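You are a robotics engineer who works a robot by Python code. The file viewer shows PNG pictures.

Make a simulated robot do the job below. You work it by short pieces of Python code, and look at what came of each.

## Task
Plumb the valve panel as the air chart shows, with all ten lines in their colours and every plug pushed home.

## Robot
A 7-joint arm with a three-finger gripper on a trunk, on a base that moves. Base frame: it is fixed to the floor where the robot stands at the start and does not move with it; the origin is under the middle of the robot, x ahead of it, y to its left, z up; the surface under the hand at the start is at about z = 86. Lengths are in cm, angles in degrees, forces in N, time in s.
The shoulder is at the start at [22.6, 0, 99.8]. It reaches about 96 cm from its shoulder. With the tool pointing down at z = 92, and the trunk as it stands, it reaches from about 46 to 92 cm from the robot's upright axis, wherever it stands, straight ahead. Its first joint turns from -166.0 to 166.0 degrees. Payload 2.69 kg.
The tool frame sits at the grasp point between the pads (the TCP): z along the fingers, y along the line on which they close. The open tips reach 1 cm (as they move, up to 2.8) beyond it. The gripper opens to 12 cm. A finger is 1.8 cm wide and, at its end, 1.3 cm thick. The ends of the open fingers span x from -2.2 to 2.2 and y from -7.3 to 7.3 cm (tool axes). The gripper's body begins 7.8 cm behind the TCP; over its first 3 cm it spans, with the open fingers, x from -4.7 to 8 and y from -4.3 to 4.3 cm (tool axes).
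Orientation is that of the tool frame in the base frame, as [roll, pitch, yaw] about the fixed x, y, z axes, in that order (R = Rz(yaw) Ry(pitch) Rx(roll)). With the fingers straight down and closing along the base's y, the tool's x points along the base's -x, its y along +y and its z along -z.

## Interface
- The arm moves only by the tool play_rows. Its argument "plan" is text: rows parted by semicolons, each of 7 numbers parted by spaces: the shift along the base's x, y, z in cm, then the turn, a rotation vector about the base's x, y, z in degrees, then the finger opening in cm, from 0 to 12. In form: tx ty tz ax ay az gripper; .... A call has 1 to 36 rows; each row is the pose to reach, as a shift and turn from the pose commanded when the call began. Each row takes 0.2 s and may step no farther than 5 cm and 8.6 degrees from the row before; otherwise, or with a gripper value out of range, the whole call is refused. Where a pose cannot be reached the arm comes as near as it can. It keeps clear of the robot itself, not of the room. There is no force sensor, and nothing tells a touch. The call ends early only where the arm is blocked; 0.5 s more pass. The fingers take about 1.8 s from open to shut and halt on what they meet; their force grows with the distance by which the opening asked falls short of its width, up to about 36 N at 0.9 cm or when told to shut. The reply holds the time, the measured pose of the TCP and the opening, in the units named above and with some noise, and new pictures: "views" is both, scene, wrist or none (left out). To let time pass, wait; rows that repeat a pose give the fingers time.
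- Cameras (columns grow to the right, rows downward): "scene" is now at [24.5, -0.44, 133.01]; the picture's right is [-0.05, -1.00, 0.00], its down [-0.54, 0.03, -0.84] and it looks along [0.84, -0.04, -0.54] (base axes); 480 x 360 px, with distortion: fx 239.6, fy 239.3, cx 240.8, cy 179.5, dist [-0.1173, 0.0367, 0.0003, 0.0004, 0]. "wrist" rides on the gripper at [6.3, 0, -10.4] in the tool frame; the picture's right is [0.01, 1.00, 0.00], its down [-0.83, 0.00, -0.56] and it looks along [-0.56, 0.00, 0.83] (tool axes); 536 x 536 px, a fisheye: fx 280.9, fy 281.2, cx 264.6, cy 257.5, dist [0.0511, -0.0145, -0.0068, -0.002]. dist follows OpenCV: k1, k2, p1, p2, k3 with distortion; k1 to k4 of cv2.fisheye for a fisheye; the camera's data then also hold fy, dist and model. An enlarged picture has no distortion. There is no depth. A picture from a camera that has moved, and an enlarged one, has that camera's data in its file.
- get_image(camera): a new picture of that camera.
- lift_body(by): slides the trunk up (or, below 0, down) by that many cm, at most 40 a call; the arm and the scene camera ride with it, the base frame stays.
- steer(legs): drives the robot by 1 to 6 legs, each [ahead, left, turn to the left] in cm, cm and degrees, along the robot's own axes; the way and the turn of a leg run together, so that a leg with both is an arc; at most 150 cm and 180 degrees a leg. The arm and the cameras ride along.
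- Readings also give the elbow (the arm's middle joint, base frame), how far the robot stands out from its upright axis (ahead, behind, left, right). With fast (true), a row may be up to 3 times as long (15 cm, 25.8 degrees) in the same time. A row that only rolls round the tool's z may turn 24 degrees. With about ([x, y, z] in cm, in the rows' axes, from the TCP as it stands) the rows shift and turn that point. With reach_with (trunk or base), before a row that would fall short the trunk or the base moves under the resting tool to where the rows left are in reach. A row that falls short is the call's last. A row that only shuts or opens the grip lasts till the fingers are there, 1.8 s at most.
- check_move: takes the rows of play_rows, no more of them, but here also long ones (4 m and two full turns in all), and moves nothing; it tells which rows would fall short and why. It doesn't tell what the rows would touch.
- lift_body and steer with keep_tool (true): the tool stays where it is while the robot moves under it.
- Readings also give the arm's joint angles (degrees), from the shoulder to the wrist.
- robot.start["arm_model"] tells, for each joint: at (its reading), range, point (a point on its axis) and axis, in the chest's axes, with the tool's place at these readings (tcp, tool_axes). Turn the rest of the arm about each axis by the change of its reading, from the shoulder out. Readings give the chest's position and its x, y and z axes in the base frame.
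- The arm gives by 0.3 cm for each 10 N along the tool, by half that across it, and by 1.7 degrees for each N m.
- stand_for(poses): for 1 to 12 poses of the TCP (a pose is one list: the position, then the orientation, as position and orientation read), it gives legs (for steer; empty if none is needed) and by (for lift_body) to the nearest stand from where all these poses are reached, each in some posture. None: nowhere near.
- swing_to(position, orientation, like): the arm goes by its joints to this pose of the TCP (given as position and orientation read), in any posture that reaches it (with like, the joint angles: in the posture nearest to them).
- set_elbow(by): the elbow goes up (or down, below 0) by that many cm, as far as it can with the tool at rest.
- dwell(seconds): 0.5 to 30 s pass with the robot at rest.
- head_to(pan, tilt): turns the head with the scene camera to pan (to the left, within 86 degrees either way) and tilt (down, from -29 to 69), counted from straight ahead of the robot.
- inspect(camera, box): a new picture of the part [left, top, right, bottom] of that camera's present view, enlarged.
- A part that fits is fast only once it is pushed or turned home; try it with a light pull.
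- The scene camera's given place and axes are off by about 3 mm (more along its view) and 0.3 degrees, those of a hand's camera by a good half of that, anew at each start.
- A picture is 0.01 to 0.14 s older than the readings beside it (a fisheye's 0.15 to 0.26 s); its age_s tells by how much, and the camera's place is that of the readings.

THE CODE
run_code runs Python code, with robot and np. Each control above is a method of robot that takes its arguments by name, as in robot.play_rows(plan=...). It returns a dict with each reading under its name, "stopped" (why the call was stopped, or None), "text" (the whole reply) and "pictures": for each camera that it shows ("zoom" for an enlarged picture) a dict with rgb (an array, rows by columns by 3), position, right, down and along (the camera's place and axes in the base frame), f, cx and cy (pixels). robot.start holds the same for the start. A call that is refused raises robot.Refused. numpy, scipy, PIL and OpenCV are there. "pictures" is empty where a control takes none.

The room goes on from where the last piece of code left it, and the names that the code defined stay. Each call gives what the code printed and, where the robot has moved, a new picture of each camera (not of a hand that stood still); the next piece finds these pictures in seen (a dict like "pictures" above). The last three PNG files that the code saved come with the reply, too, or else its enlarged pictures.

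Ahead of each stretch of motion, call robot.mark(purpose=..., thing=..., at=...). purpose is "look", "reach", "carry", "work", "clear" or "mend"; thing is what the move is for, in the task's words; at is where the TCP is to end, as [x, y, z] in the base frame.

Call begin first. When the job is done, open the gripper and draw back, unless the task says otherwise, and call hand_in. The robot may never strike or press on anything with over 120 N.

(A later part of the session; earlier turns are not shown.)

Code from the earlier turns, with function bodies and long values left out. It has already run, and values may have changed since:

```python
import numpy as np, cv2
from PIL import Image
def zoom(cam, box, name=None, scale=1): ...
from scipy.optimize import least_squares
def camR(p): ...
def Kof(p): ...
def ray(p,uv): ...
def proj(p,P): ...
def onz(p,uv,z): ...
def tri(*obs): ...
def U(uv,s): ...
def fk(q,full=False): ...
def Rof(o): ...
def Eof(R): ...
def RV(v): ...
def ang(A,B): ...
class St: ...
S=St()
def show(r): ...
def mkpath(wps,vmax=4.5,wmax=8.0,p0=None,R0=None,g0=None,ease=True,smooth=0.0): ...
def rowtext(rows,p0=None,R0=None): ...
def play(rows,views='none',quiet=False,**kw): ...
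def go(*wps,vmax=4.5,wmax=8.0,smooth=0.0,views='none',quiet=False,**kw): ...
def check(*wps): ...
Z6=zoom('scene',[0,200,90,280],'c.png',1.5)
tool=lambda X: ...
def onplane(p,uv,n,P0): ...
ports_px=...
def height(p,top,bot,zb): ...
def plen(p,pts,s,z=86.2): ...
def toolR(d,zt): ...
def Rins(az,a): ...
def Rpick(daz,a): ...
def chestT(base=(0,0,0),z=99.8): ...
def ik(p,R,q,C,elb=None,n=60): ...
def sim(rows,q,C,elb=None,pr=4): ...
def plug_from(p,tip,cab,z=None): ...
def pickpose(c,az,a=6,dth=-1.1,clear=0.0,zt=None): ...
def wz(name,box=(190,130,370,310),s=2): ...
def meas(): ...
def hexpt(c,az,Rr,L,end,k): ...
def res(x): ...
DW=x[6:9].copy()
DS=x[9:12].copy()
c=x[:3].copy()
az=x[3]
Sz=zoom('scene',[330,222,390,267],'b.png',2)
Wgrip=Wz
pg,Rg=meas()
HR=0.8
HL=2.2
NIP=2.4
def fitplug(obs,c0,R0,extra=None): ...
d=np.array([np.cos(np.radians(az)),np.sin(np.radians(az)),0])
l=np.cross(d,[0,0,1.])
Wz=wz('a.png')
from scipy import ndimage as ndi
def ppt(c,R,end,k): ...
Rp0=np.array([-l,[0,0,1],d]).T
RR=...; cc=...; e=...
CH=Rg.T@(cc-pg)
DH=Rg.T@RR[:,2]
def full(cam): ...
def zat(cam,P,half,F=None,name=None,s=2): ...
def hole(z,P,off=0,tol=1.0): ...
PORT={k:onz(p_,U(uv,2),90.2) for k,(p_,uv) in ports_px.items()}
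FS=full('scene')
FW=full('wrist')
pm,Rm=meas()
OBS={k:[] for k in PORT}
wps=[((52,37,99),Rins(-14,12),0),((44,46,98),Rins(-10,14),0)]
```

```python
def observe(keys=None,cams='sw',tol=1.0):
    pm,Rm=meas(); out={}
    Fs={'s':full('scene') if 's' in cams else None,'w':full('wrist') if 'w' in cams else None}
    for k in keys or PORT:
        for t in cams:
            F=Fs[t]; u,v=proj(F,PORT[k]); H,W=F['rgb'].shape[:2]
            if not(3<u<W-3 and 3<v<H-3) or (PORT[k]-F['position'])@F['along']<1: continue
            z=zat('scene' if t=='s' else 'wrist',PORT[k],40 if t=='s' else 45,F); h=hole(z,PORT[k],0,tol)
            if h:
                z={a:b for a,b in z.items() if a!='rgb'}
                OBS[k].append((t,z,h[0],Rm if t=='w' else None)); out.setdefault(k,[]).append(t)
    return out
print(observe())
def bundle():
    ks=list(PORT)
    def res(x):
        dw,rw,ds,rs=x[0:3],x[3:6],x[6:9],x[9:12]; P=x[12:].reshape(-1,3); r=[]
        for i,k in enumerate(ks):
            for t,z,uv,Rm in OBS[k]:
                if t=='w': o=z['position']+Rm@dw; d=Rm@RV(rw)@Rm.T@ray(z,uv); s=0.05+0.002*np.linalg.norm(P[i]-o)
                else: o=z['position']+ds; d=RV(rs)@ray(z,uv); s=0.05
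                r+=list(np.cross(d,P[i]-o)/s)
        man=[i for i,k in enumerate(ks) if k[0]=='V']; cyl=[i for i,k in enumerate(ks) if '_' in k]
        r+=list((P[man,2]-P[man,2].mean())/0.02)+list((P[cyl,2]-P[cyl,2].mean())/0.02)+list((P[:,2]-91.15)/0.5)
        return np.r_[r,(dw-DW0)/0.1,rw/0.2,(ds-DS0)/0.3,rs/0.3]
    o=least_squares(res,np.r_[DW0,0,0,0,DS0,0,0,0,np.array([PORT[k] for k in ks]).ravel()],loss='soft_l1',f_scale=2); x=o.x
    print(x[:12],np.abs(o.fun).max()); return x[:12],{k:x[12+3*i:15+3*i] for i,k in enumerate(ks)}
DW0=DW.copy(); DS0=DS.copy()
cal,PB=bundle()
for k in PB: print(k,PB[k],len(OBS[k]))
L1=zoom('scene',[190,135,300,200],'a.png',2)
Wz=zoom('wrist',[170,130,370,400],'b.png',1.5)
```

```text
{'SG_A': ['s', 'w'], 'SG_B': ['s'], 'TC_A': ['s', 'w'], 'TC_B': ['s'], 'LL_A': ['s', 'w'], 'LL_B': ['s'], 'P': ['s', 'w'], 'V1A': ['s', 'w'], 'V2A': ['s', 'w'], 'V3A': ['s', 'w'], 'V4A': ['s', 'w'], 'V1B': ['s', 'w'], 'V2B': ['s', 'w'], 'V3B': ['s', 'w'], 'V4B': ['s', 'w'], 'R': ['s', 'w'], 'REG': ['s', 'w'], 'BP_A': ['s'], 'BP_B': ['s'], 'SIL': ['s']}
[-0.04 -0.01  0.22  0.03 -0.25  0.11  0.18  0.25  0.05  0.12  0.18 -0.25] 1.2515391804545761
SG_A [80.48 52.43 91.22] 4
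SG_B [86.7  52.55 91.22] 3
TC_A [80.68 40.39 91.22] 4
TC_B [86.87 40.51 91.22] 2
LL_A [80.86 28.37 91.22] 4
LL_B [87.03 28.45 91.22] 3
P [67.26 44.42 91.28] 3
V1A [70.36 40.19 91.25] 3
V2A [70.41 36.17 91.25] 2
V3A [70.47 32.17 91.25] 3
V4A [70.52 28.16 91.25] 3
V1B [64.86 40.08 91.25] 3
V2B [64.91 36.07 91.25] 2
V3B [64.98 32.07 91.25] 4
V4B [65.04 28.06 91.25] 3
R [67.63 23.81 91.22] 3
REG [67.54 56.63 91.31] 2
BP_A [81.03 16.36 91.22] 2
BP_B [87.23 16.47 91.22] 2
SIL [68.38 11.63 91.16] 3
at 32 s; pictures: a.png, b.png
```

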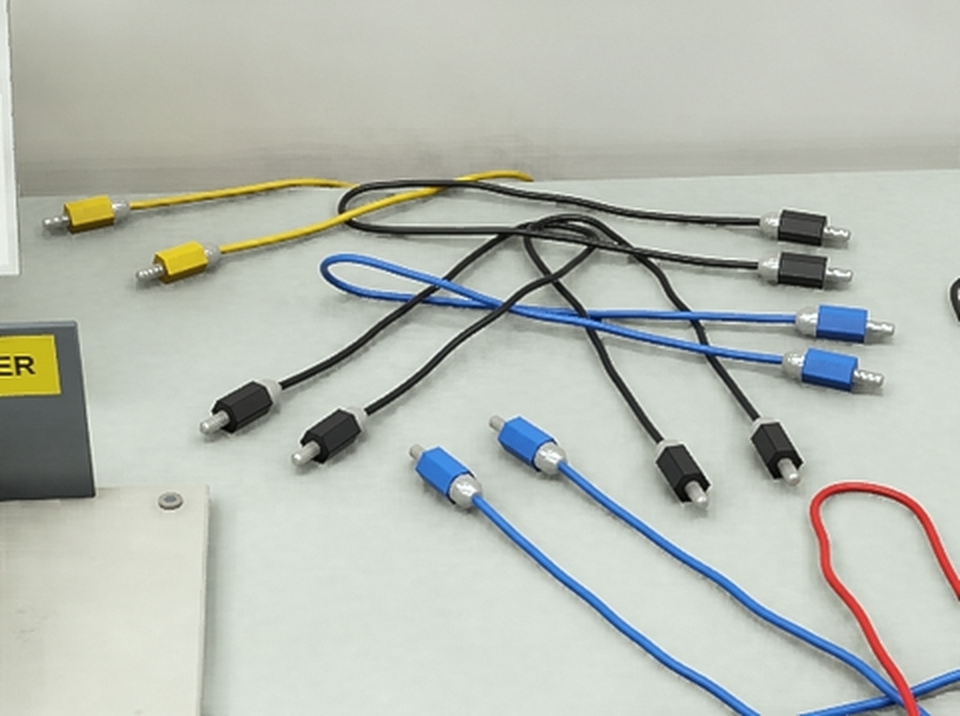

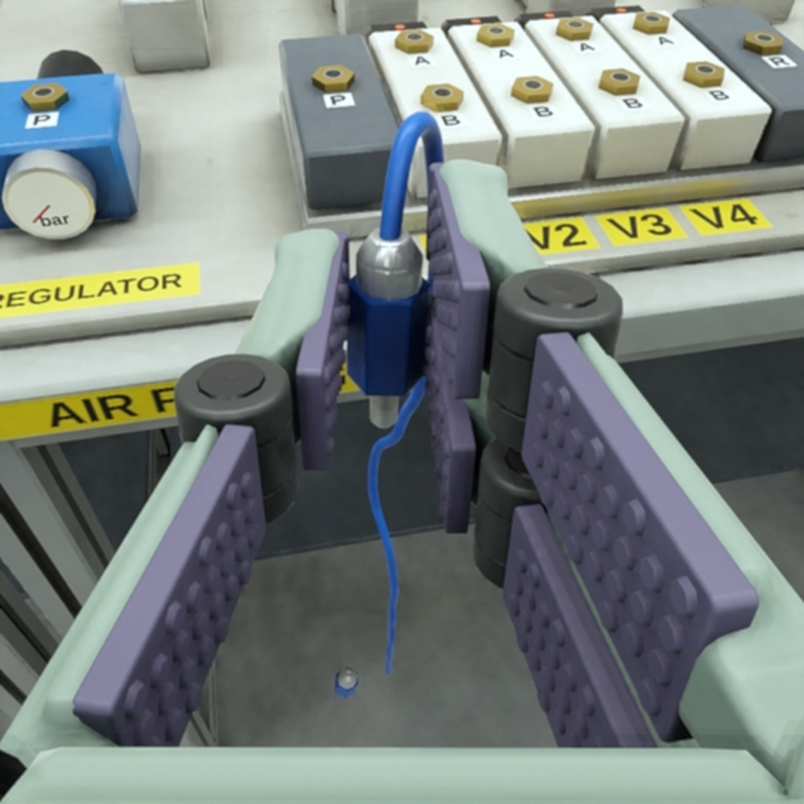

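```python
DW,RW,DS,RS=cal[0:3].copy(),cal[3:6].copy(),cal[6:9].copy(),cal[9:12].copy()
for k in PB: PORT[k]=PB[k].copy(); PORT[k][2]=91.22
def calw(z,Rm=None):
    """wrist picture with its camera corrected"""
    Rm=meas()[1] if Rm is None else Rm; z=dict(z); A=Rm@RV(RW)@Rm.T; M=camR(z)@A.T
    z['position']=z['position']+Rm@DW; z['right'],z['down'],z['along']=M; return z
def cals(z):
    z=dict(z); M=camR(z)@RV(RS).T; z['position']=z['position']+DS; z['right'],z['down'],z['along']=M; return z
def intool(z,pm,Rm):
    z=dict(z); z['position']=Rm.T@(z['position']-pm); z['right'],z['down'],z['along']=camR(z)@Rm; return z
WT=intool(calw(Wgrip,Rg),pg,Rg); print(WT['position'],WT['along'],WT['right'])
pts=[(-1,0,(361,577)),(-1,3,(533,578)),(-1,1,(401,617)),(-1,2,(491,617)),(1,0,(362,763)),(1,3,(523,766)),(1,1,(401,809)),(1,2,(484,809))]
Rt0=np.array([[0,1,0],[0,0,-1],[-1,0,0.]]).T; print(np.linalg.det(Rt0))
ch,Rh,e=fitplug([(WT,0,2,pts)],np.array([-1,0,2.35]),Rt0); print(ch,Rh[:,2],e)
ch,Rh,e=fitplug([(WT,0,2,pts)],np.array([-1,0,2.35]),Rt0,lambda c,R:[(c[2]-2.35)/0.05,(R[2,2]-0.09)/0.015]); print(ch,Rh[:,2],e)
CH=ch; DH=Rh[:,2]
def align(R,dh,dw=(0,0,-1)):
    a=R@dh; ax=np.cross(a,dw); s=np.linalg.norm(ax)
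    return R if s<1e-9 else RV(ax/s*np.degrees(np.arctan2(s,a@np.array(dw,float))))@R
def inspose(P,h,az,ch=None,dh=None):
    """TCP pose with the nipple's tip h above the port's top"""
    ch=CH if ch is None else ch; dh=DH if dh is None else dh
    a=np.degrees(np.arctan2(dh[2],-dh[0])); R=align(Rins(az,a),dh)
    return np.array(P)+[0,0,h+NIP]-R@ch,R
p,R=inspose(PORT['V4A'],1.2,-12); print(p,Eof(R))
wps=[((56,35,99),R,0),(p+[-2,0.5,1.8],R,0),(p,R,0)]
check(*wps)
robot.mark(purpose='carry',thing='blue line, first plug to V4 A',at=(p-[0,0,2.5]).round(1).tolist())
r=go(*wps,smooth=0.7,vmax=3)
Wz=wz('a.png',(205,190,325,310)); Sz=zat('scene',PORT['V4A'],50,None,'b.png')
```

```text
[  6.3   -0.21 -10.31] [-0.56  0.    0.83] [0. 1. 0.]
1.0
[-1.17 -0.14  2.34] [-1.   -0.01  0.07] 0.7956236406074595
[-1.17 -0.14  2.34] [-1.   -0.01  0.08] 0.9264887251023378
[68.3  28.5  96.16] [172.46 -85.6   -4.48]
every row is in reach
t 37.8 pos [68.32, 28.37, 96.23] ori [172.2, -85.5, -4.2] gap 1.58 
 q [-95.7, 35.0, 46.8, 123.4, 101.8, 61.9, 21.3] elb [23.13, 22.7, 71.68] base [0.09, -0.03, -0.1] chest [12.64, -0.06, 99.73] stop None
 err [ 0.02 -0.13  0.07] 0.1
at 39 s; pictures: scene, wrist, a.png, b.png
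```

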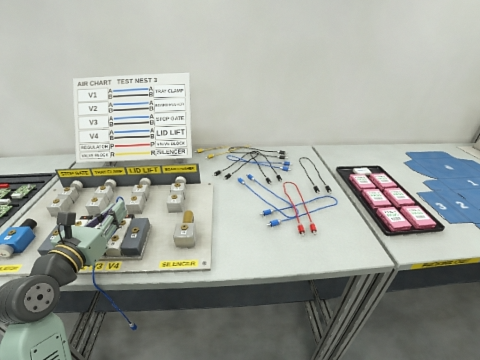

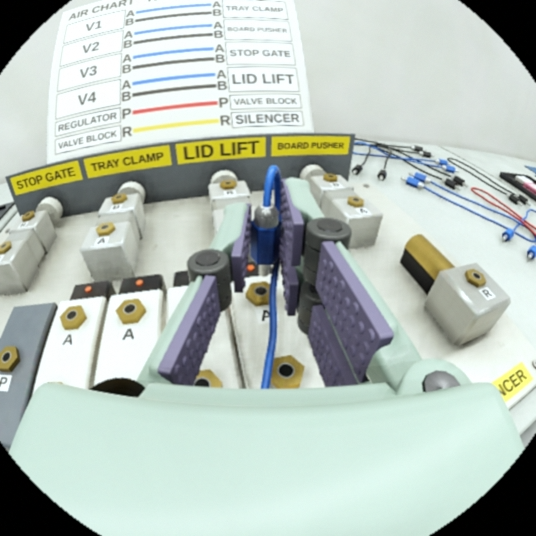

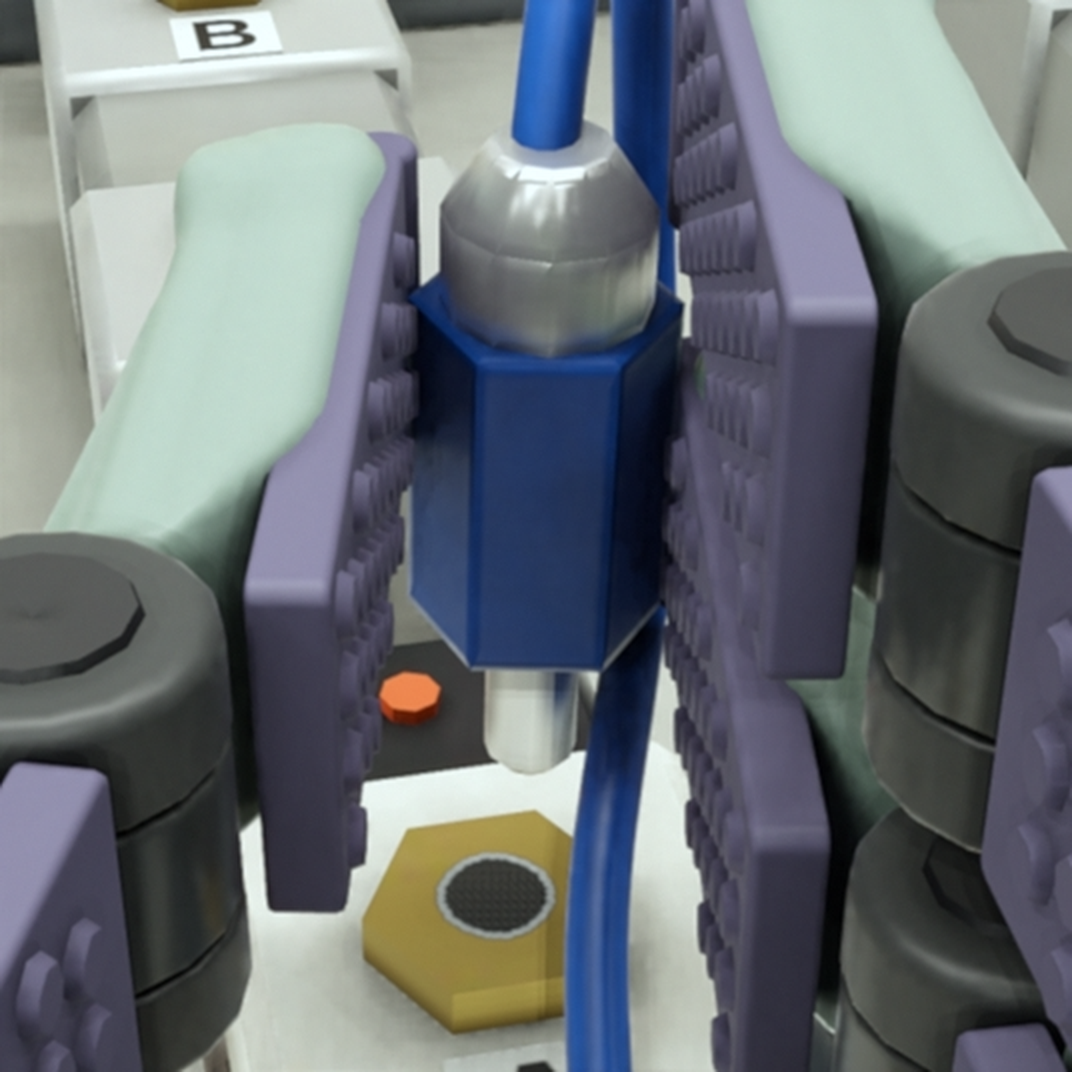

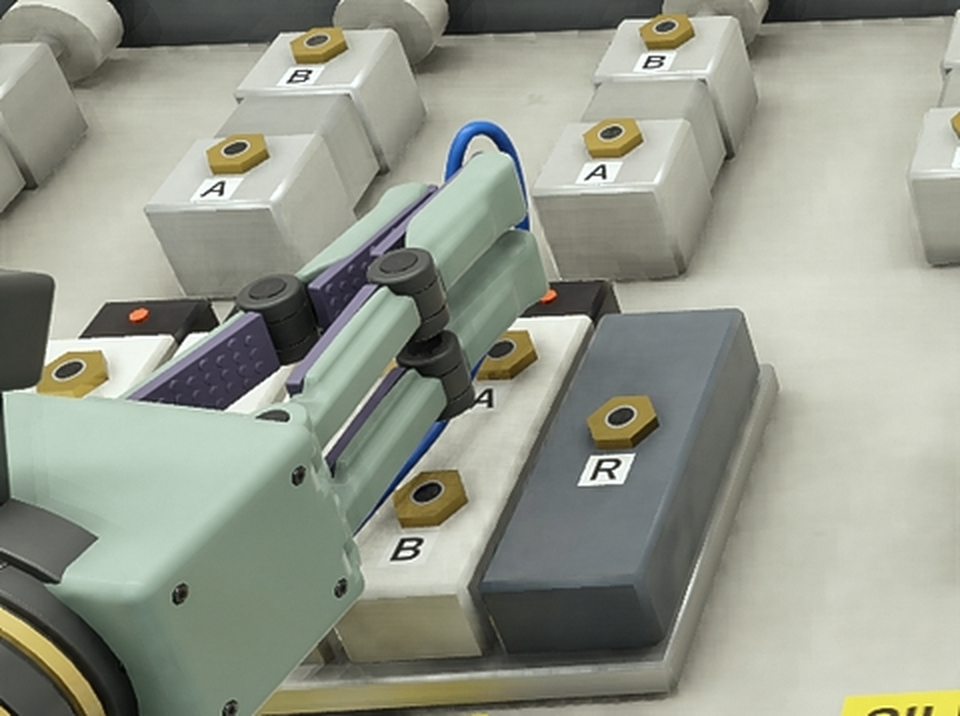

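```python
print(observe(cams='w'))
p,R=inspose(PORT['V1A'],0.8,-15); print(p,Eof(R))
wps=[(S.p+[0,3,0.8],S.R,0),(p+[0,-2,1.0],R,0),(p,R,0)]
robot.mark(purpose='carry',thing='blue line, first plug to V1 A',at=(p-[0,0,2.1]).round(1).tolist())
r=go(*wps,smooth=0.7,vmax=2.5)
Wz=wz('a.png',(205,190,325,310)); Sz=zat('scene',PORT['V2A'],50,None,'b.png')
```

```text
{'SG_A': ['w'], 'TC_A': ['w'], 'P': ['w'], 'V1A': ['w'], 'V2A': ['w'], 'V4A': ['w'], 'V4B': ['w'], 'BP_A': ['w'], 'SIL': ['w']}
[68.16 40.65 95.76] [172.46 -85.6   -7.48]
t 41.5 pos [67.92, 40.67, 95.72] ori [172.1, -85.6, -7.0] gap 1.58 
 q [-93.7, 45.2, 40.3, 99.6, 83.5, 65.1, 40.3] elb [23.2, 27.74, 76.38] base [0.09, -0.03, -0.1] chest [12.64, -0.06, 99.69] stop None
 err [-0.24  0.02 -0.04] 0.13
at 42 s; pictures: scene, wrist, a.png, b.png
```

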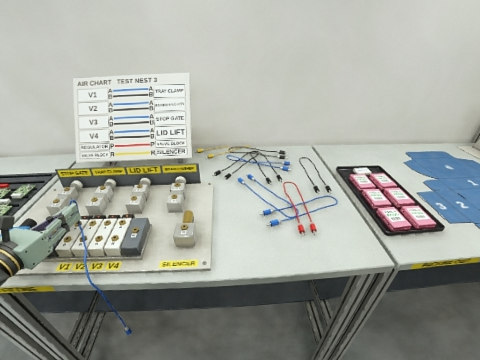

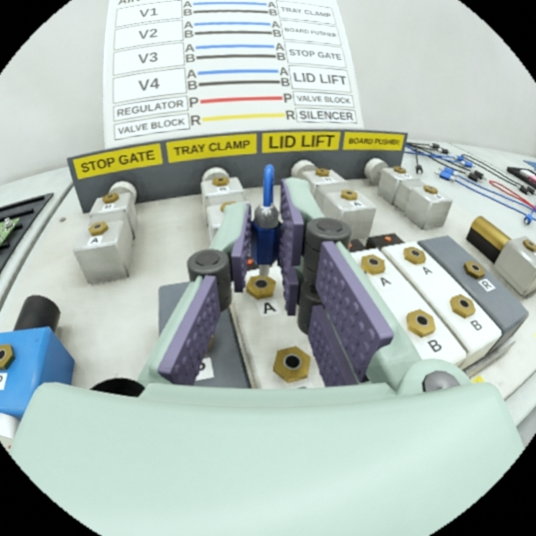

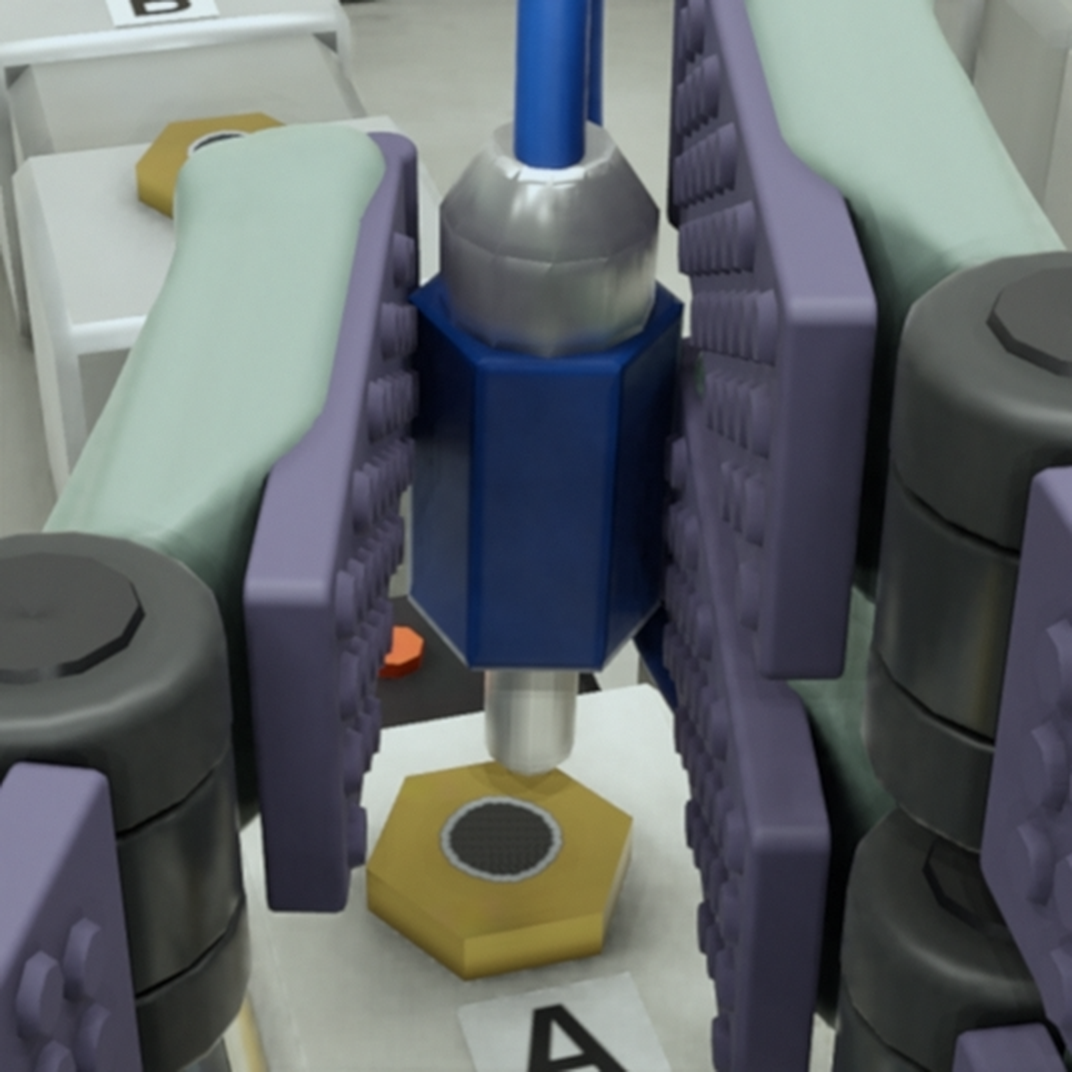

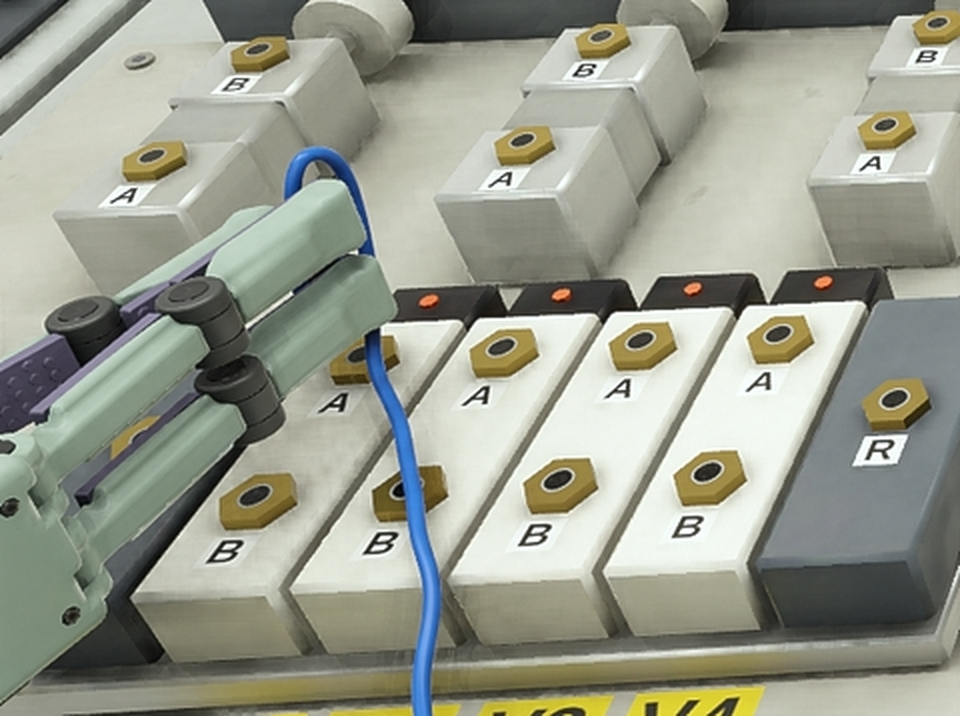

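```python
def tipnow():
    pm,Rm=meas(); return pm+Rm@(CH+DH*NIP)
def servo(k,name=None):
    z=calw(zat('wrist',PORT[k],40,None,name)); h=hole(z,PORT[k],0,0.9)
    if h is None: print('no hole seen'); return None
    P=onz(z,h[0],PORT[k][2]); t=tipnow(); print(k,'hole',P,'area',round(h[2],2),'tip',t,'corr',(P-t)[:2]); return P-t
e=servo('V1A')
robot.mark(purpose='work',thing='blue plug into V1 A',at=(S.p+e-[0,0,1.3]).round(1).tolist())
p1=S.p+[e[0],e[1],-0.4]; p2=S.p+e+[0,0,-0.45]
r=go((p1,None,0),(p2,None,0),vmax=0.4)
print('tip',tipnow())
Wz=wz('a.png',(205,190,325,310))
```

```text
V1A hole [70.49 40.22 91.22] area 0.26 tip [70.12 40.21 91.98] corr [0.37 0.01]
t 43.6 pos [68.43, 40.67, 95.06] ori [173.0, -86.2, -7.8] gap 1.58 
 q [-93.2, 44.2, 40.5, 98.9, 83.5, 64.3, 41.9] elb [23.22, 27.38, 75.82] base [0.09, -0.03, -0.1] chest [12.61, -0.09, 99.71] stop None
 err [-0.1   0.02  0.5 ] 0.64
tip [70.67 40.21 91.34]
at 44 s; pictures: scene, wrist, a.png
```

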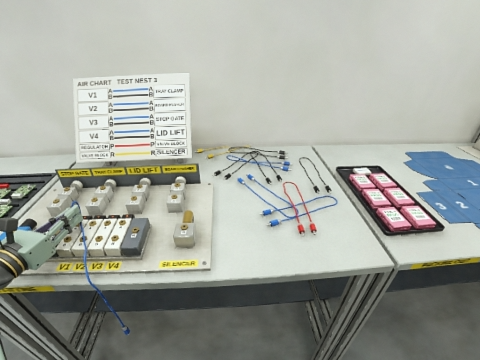

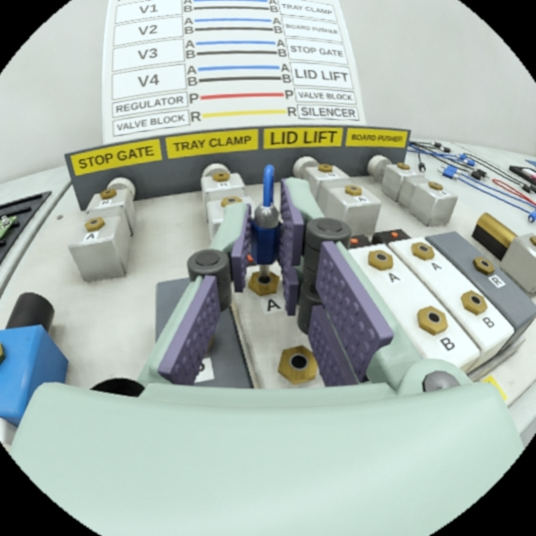

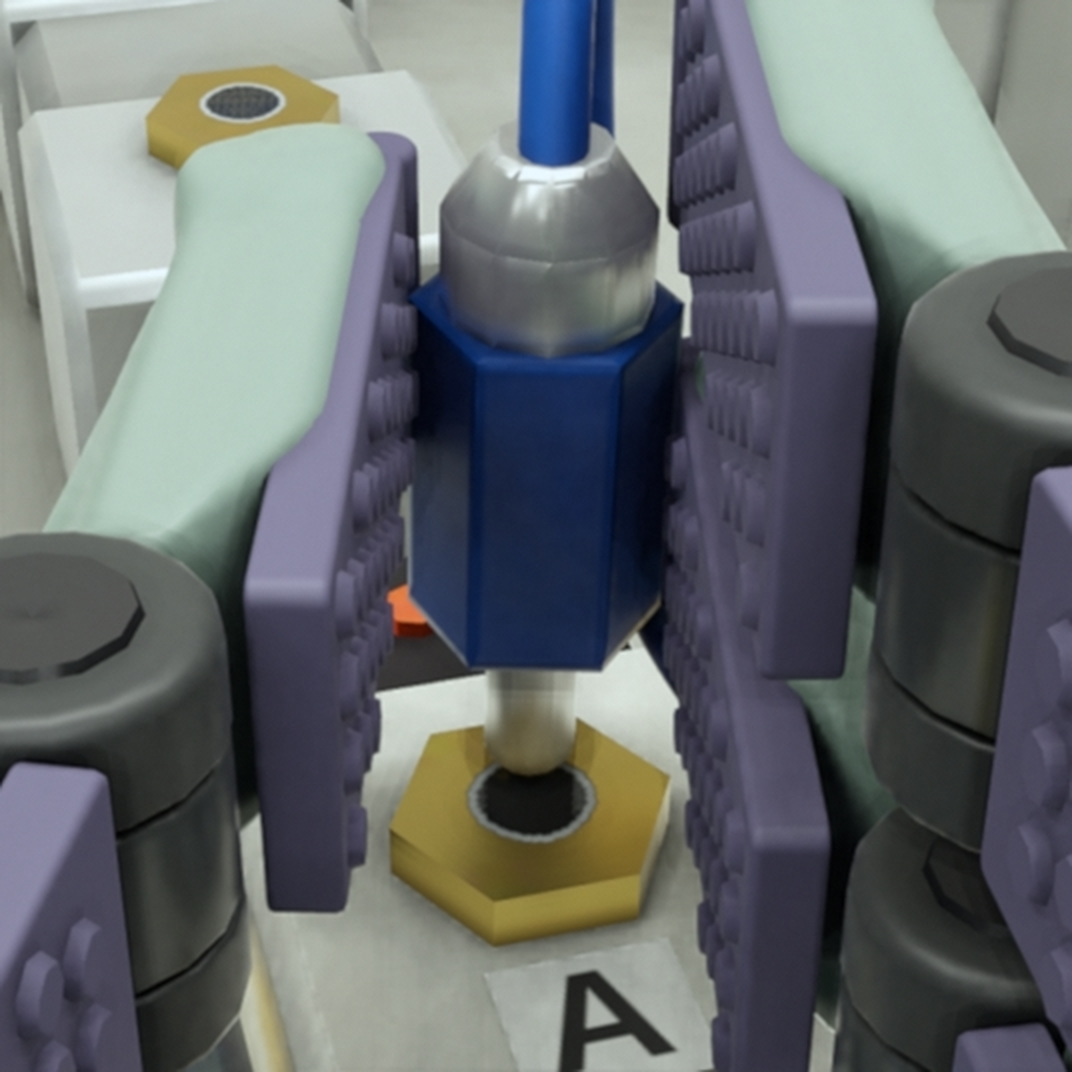

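```python
for k in PORT: PORT[k][2]=91.34
z=calw(Wz); P=onz(z,U((532,801),2),91.34); t=tipnow(); print(P,t,proj(z,t)*2)
e=P-t
r=go((S.p+[0,0,0.65],None,0),quiet=True)
t=tipnow(); print('tip',t,S.r['position'],S.p)
e=P-t; print(e)
r=go((S.p+[e[0],e[1],0],None,0),(S.p+[e[0],e[1],-0.6],None,0),vmax=0.3)
print('tip',tipnow())
Wz=wz('a.png',(225,210,305,310),1.5)
```

```text
[70.27 40.36 91.34] [70.67 40.21 91.34] [537.83 757.03]
tip [70.56 40.36 91.55] [68.36, 40.82, 95.29] [68.53 40.65 95.21]
[-0.29 -0.   -0.21]
t 45.4 pos [68.12, 40.76, 94.76] ori [171.7, -85.5, -6.6] gap 1.58 
 q [-93.7, 44.2, 40.5, 99.0, 83.5, 65.0, 41.8] elb [23.19, 27.22, 75.58] base [0.08, -0.03, -0.1] chest [12.62, -0.07, 99.7] stop None
 err [-0.12  0.11  0.15] 0.17
tip [70.31 40.3  91.01]
at 45 s; pictures: scene, wrist, a.png
```

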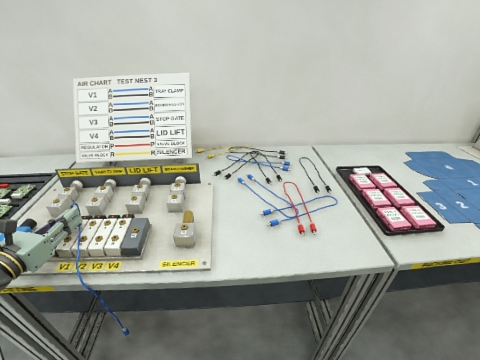

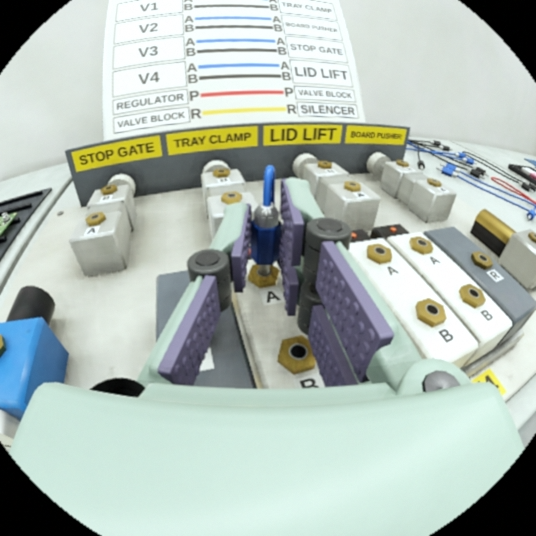

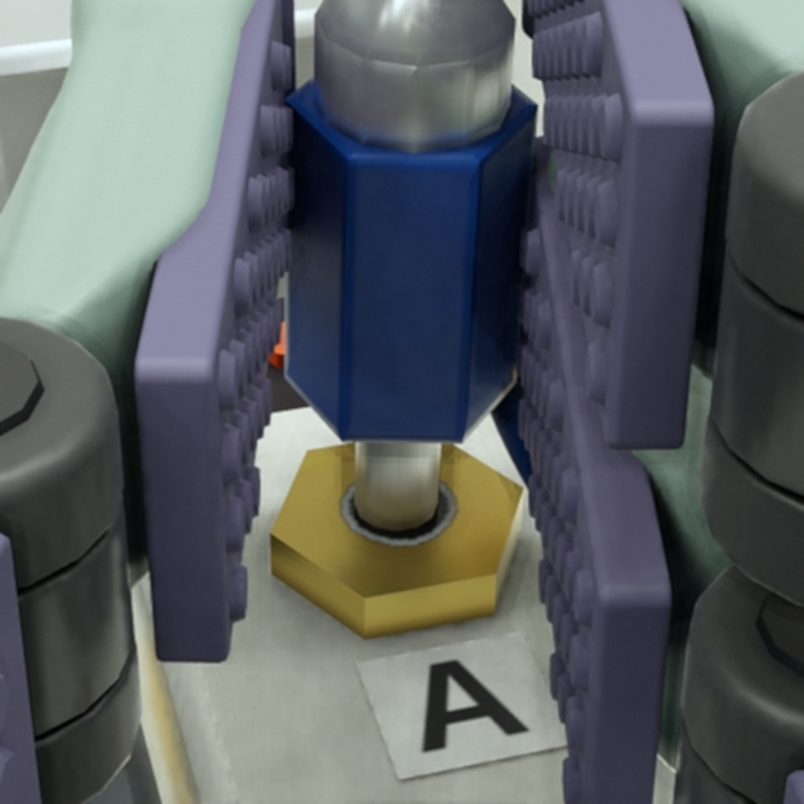

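```python
def tipcmd(): return S.p+S.R@(CH+DH*NIP)
r=go((S.p+[0,0,-0.7],None,0),vmax=0.35,quiet=True); print('cmd',tipcmd(),'tip',tipnow(),S.r['orientation'])
Wz=wz('a.png',(225,210,305,310),1.2)
r=go((S.p+[0,0,-0.5],None,0),vmax=0.25,quiet=True); print('cmd',tipcmd(),'tip',tipnow(),S.r['orientation'])
Wz=wz('b.png',(225,210,305,310),1.2); Sz=zat('scene',PORT['V1A'],40,None,'c.png',1.5)
```

```text
cmd [70.44 40.19 90.16] tip [70.22 40.26 90.69] [172.6, -85.9, -7.5]
cmd [70.44 40.19 89.66] tip [70.26 40.12 90.35] [173.5, -86.5, -8.4]
at 48 s; pictures: scene, wrist, a.png, b.png, c.png
```

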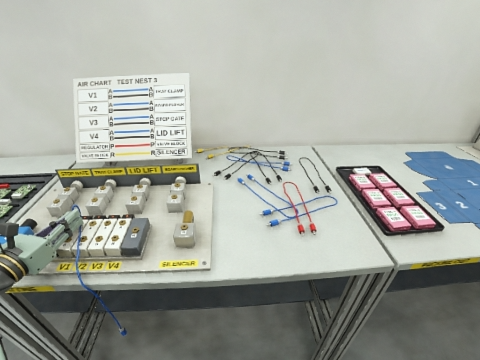

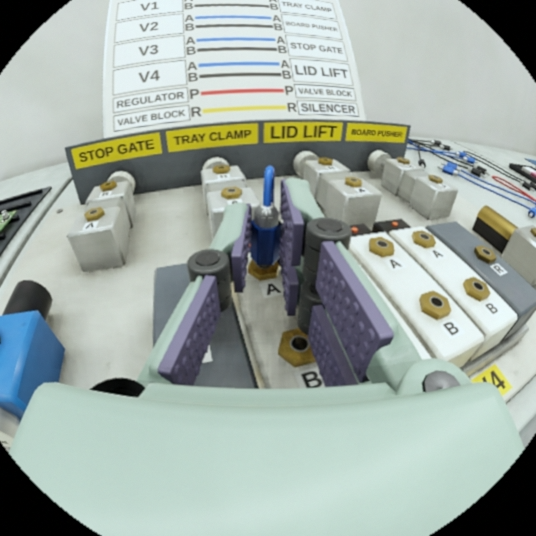

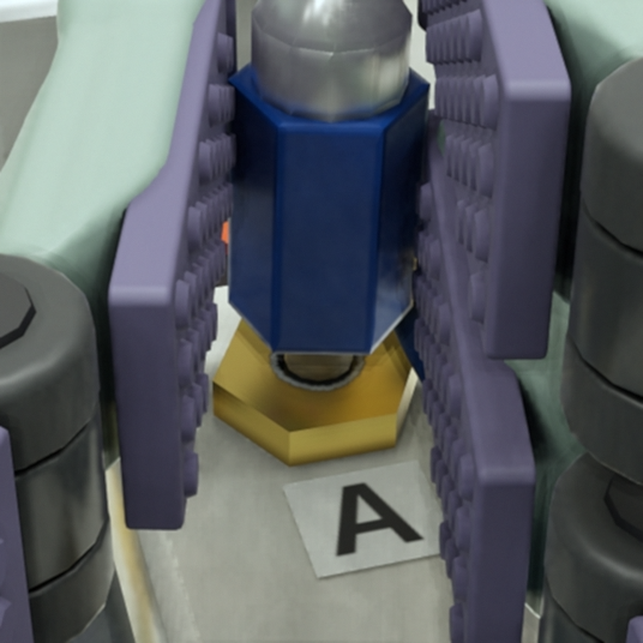

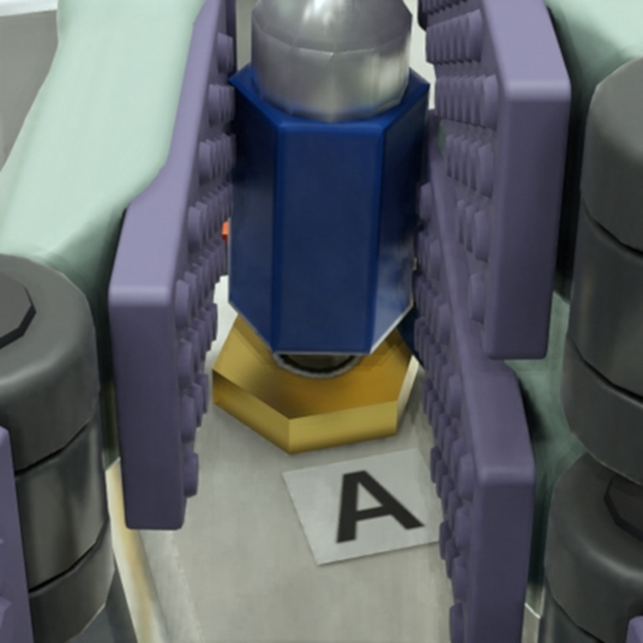

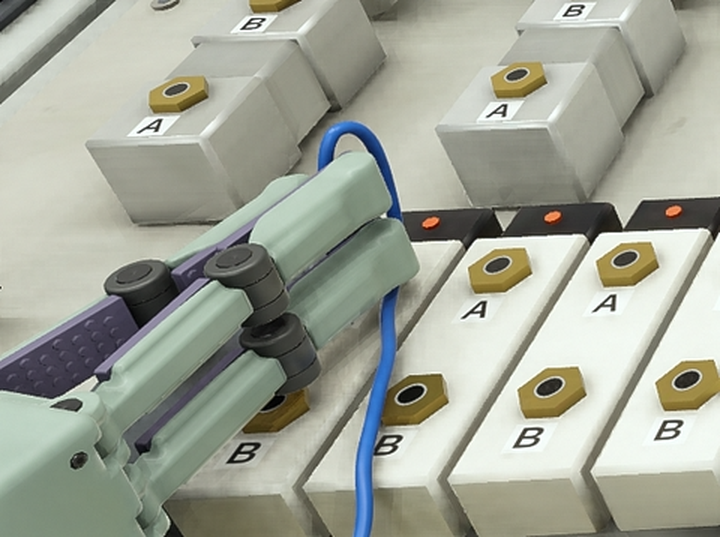

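```python
pm,Rm=meas(); zt=intool(calw(Wz),pm,Rm)
ex=np.array([0,0,-1.])-DH*(DH@[0,0,-1.]); ex/=np.linalg.norm(ex)
for gap in (0,0.1,0.2,0.3,0.4,0.5,0.6):
    c_=CH+DH*(1.1+gap); print(gap,(proj(zt,[c_,c_+ex*0.42,c_+ex*0.69])+0.5)*1.2)
print('hex edge',(proj(zt,CH+DH*1.1+ex*0.69)+0.5)*1.2)
zs=cals(Sz)
for uv in [(391,295),(388,340),(377,400),(365,470),(395,225)]: print(uv,onz(zs,U(uv,1.5),91.15),onz(zs,U(uv,1.5),91.55))
print('finger corner',pm+Rm@[-2.2,0.8,2.7],pm+Rm@[-2.2,2.0,2.7], 'box',pm+Rm@[-4.7,0,-8.8])
Wz2=wz('a.png',(240,245,300,305),1.5)
```

```text
0 [[327.02 322.44]
 [327.03 354.08]
 [327.03 375.17]]
0.1 [[326.85 331.48]
 [326.85 363.18]
 [326.85 384.31]]
0.2 [[326.68 340.44]
 [326.68 372.21]
 [326.68 393.38]]
0.3 [[326.51 349.32]
 [326.51 381.16]
 [326.5  402.37]]
0.4 [[326.35 358.14]
 [326.34 390.04]
 [326.33 411.28]]
0.5 [[326.18 366.89]
 [326.17 398.84]
 [326.16 420.12]]
0.6 [[326.02 375.56]
 [326.   407.57]
 [325.99 428.89]]
hex edge [327.03 375.17]
(391, 295) [69.29 38.96 91.15] [68.86 38.58 91.55]
(388, 340) [67.29 38.   91.15] [66.88 37.64 91.55]
(377, 400) [64.81 37.02 91.15] [64.42 36.67 91.55]
(365, 470) [62.13 35.94 91.15] [61.77 35.59 91.55]
(395, 225) [72.63 40.58 91.15] [72.17 40.19 91.55]
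finger corner [70.27 39.13 91.71] [69.96 37.97 91.71] box [59.23 42.88 89.9 ]
at 48 s; pictures: a.png
```

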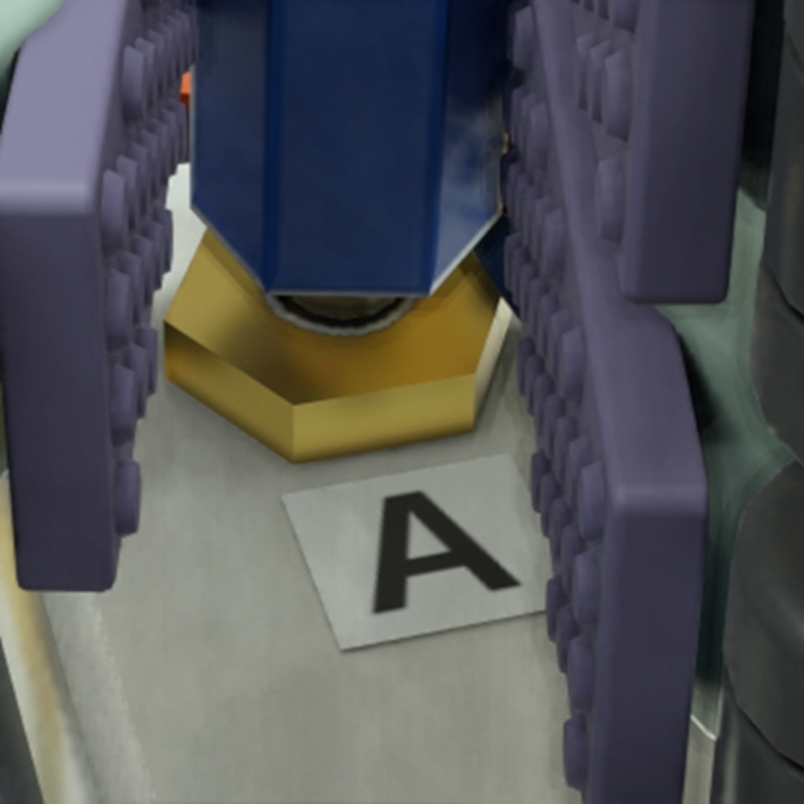

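```python
for nm,z,p_,R_ in [('start',robot.start['pictures']['wrist'],np.array(robot.start['position']),Rof(robot.start['orientation'])),('grip',Wgrip,pg,Rg),('now',Wz,pm,Rm),('now2',Wz2,pm,Rm),('seen',seen['wrist'],pm,Rm)]:
    t=intool(z,p_,R_); print(nm,np.round(t['position'],3).tolist(),np.round(camR(t),4).tolist())
T=chestT((0.09,-0.03,-0.1),99.71)@fk(np.array(S.r['joint angles'])); print(T[:3,3],pm,S.p)
```

```text
start [6.3, -0.01, -10.55] [[0.0042, 1.0, 0.001], [-0.8304, 0.0041, -0.5572], [-0.5572, 0.0015, 0.8304]]
grip [6.346, -0.201, -10.533] [[0.0053, 1.0, 0.0001], [-0.83, 0.0045, -0.5577], [-0.5577, 0.0028, 0.83]]
now [6.466, -0.189, -10.336] [[0.004, 1.0, 0.0018], [-0.8297, 0.0043, -0.5582], [-0.5582, 0.0008, 0.8297]]
now2 [6.466, -0.189, -10.336] [[0.004, 1.0, 0.0018], [-0.8297, 0.0043, -0.5582], [-0.5582, 0.0008, 0.8297]]
seen [6.466, -0.189, -10.336] [[0.004, 1.0, 0.0018], [-0.8297, 0.0043, -0.5582], [-0.5582, 0.0008, 0.8297]]
[68.18 40.74 93.91] [68.   40.58 94.06] [68.24 40.65 93.41]
at 48 s; pictures: none, as the robot has not moved
```

```python
TCp=np.array([6.33,-0.03,-10.44]); M=np.array([[0.0045,1.0,0.001],[-0.830,0.0043,-0.5577],[-0.5577,0.0017,0.830]]); u_,_,v_=np.linalg.svd(M); TCR=u_@v_
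def campose(z):
    R=camR(z).T@TCR; return z['position']-R@TCp,R
def meas(): return campose(full('wrist'))
def calw(z,Rm=None):
    Rm=campose(z)[1]; z=dict(z); A=Rm@RV(RW)@Rm.T; M=camR(z)@A.T
    z['position']=z['position']+Rm@DW; z['right'],z['down'],z['along']=M; return z
def wt(z): return intool(calw(z),*campose(z))
ch,Rh,e=fitplug([(wt(Wgrip),0,2,pts)],np.array([-1,0,2.35]),Rt0); print(ch,Rh[:,2],e); CH=ch; DH=Rh[:,2]
print(campose(Wgrip)[0],pg)
print('tip',tipnow(),'cmd',tipcmd(),Eof(meas()[1]),Eof(S.R),ang(meas()[1],S.R))
print(observe(cams='w'))
cal,PB=bundle()
for k in ('V1A','V2A','V1B','V4A','TC_A'): print(k,PB[k],len(OBS[k]))
for k in ('V2A','V2B','V3A','TC_A'):
    for t,z,uv,_ in OBS[k]:
        if t=='w': print(k,z['position'],onz(calw(z),uv,91.25))
```

```text
[-1.19  0.02  2.43] [-1.   -0.01  0.07] 0.7956453324897268
[ 64.59 -29.48  88.97] [ 64.51 -29.62  88.88]
tip [70.44 40.09 90.45] cmd [70.48 40.02 89.64] [174.06 -86.47  -8.92] [172.46 -85.6   -7.48] 0.8914661415527109
{'SG_A': ['w'], 'TC_A': ['w'], 'LL_A': ['w'], 'V3A': ['w'], 'V4A': ['w'], 'V3B': ['w'], 'V4B': ['w'], 'R': ['w']}
[-0.03  0.    0.23  0.04 -0.25  0.11  0.24  0.3   0.02  0.11  0.17 -0.25] 1.258450849269565
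V1A [70.37 40.18 91.24] 4
V2A [70.42 36.18 91.24] 3
V1B [64.88 40.08 91.24] 3
V4A [70.55 28.17 91.24] 5
TC_A [80.66 40.36 91.24] 6
V2A [ 35.5   47.7  106.76] [70.46 36.16 91.25]
V2A [ 58.63  30.66 103.38] [70.39 36.18 91.25]
V2B [ 35.51  47.7  106.76] [64.97 36.04 91.25]
V3A [ 35.51  47.7  106.76] [70.52 32.15 91.25]
V3A [ 58.47  43.36 101.14] [70.51 32.19 91.25]
TC_A [ 53.11  34.96 106.75] [80.59 40.36 91.25]
TC_A [ 35.51  47.7  106.76] [80.67 40.36 91.25]
TC_A [ 58.63  30.66 103.38] [80.57 40.33 91.25]
TC_A [ 58.47  43.36 101.14] [80.7  40.34 91.25]
at 48 s; pictures: 197_zoom.png, 198_zoom.png, 199_zoom.png
```

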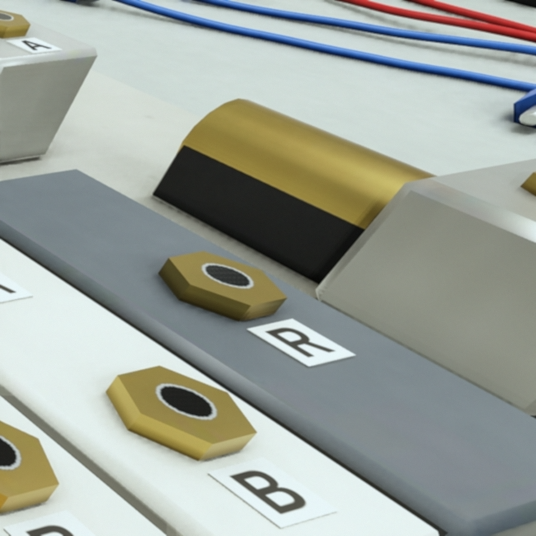

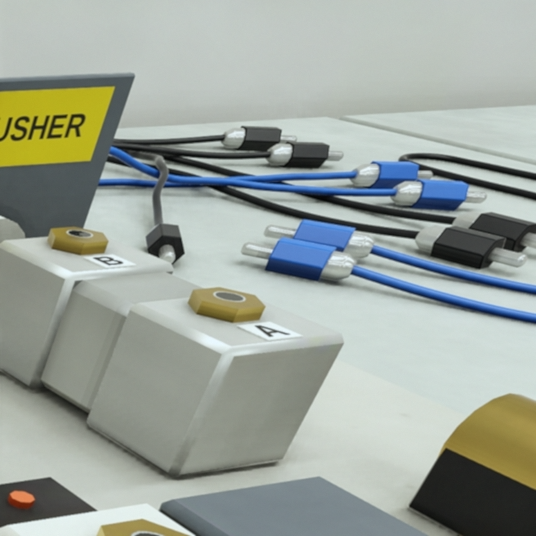

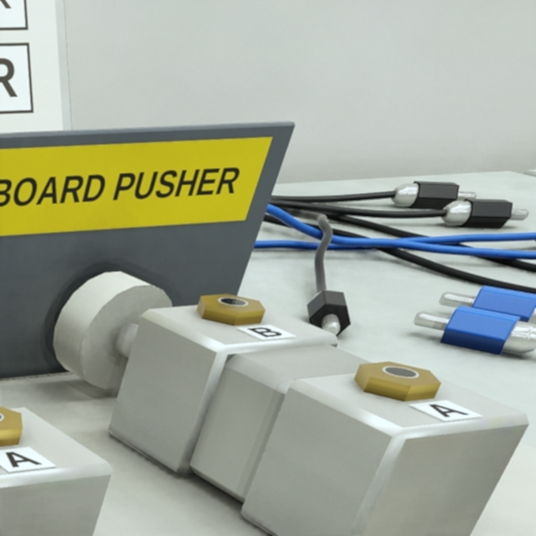

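```python
DW,RW,DS,RS=cal[0:3].copy(),cal[3:6].copy(),cal[6:9].copy(),cal[9:12].copy()
for k in PB: PORT[k]=PB[k].copy(); PORT[k][2]=91.25
def st(): 
    pm,Rm=meas(); t=pm+Rm@(CH+DH*NIP); print('cmd',tipcmd(),'tip',t,'give',t-tipcmd(),'turn',round(ang(Rm,S.R),2),'gap',S.r['finger_gap'])
r=go((S.p+[-0.1,0.15,-0.4],None,0),vmax=0.25,quiet=True); st()
Wz=wz('a.png',(225,210,305,310),1.2)
```

```text
!! time: 48.8
position: [67.99, 40.76, 94.02]
orientation: [172.0, -87.1, -6.7]
finger_gap: 1.58
joint angles: [-93.7, 42.4, 40.4, 98.8, 82.9, 64.4, 44.0]
elbow: [23.1, 26.46, 74.75]
joints allow a turn about the tool's z of: [120.0, -220.0]
trunk travel left (down, up): [-57.5, 3.8]
robot x, y, heading: [0.1, -0.03, -0.1]
stands out: [71.2, 30.6, 52.6, 30.6]
chest position: [12.57, -0.03, 99.71]
chest axes: [[1.0, -0.0002, 0.0014], [0.0002, 1.0, 0.0009], [-0.0014, -0.0009, 1.0]]
head pan, tilt: [-2.8, 32.9]
cmd [70.38 40.17 89.24] tip [70.4  40.06 90.33] give [ 0.02 -0.12  1.1 ] turn 1.68 gap 1.58
at 49 s; pictures: scene, wrist, a.png
```

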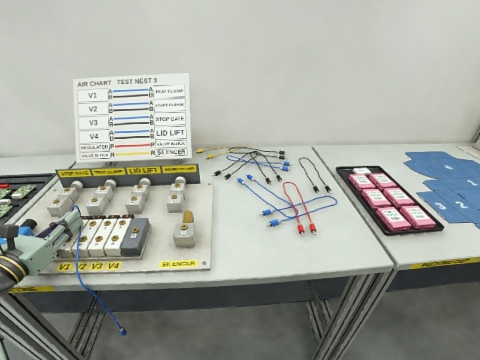

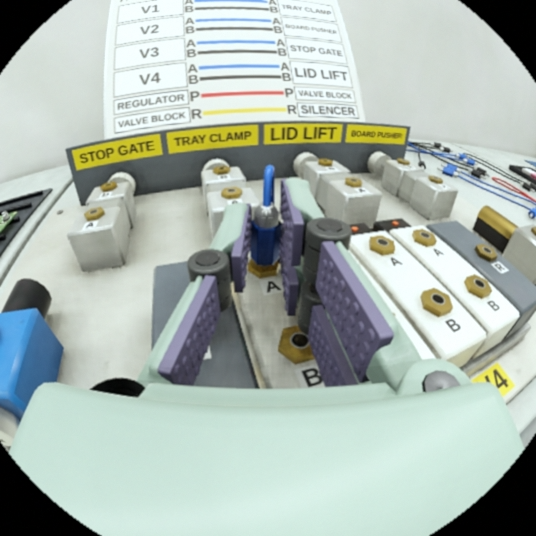

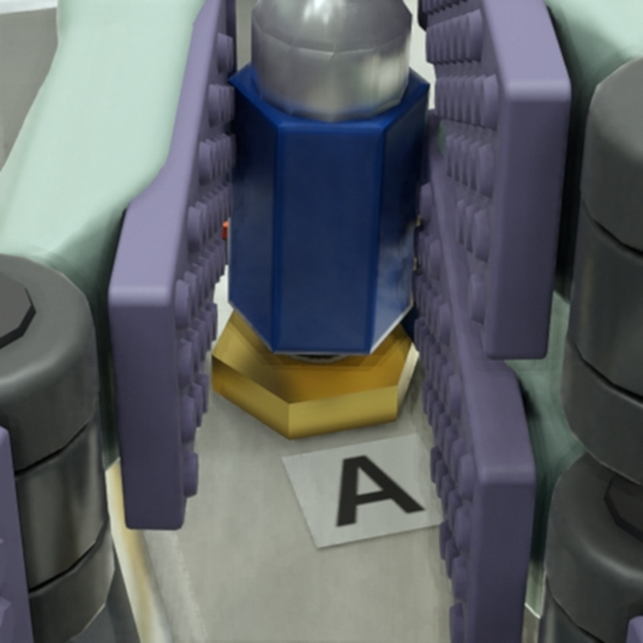

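```python
def play(rows,views='none',quiet=False,tol=1.6,**kw):
    for i in range(0,len(rows),36):
        ch=rows[i:i+36]
        r=robot.play_rows(plan=rowtext(ch),views=views if i+36>=len(rows) else 'none',**kw); S.r=r
        S.p,S.R,S.g=ch[-1][0].copy(),ch[-1][1].copy(),ch[-1][2]
        e=np.array(r['position'])-S.p; ea=ang(Rof(r['orientation']),S.R)
        if r['stopped'] or np.linalg.norm(e)>tol or ea>4:
            print('!!',r['text']); S.bad=True; return r
    S.bad=False
    if not quiet: show(r); print(' err',e,round(ea,2))
    return r
robot.mark(purpose='work',thing='light pull on the blue plug in V1 A',at=(S.p+[0,0,1.6]).round(1).tolist())
r=go((S.p+[0,0,1.1],None,0),vmax=0.4,quiet=True); st()
Wz=wz('a.png',(225,210,305,310),1.2)
r=go((S.p+[0,0,0.5],None,0),vmax=0.3,quiet=True); st()
Wz=wz('b.png',(225,210,305,310),1.2)
```

```text
cmd [70.38 40.17 90.34] tip [70.3  40.02 90.34] give [-0.08 -0.15  0.  ] turn 0.38 gap 1.58
cmd [70.38 40.17 90.84] tip [70.44 39.98 90.8 ] give [ 0.06 -0.19 -0.04] turn 0.35 gap 1.58
at 51 s; pictures: scene, wrist, a.png, b.png
```

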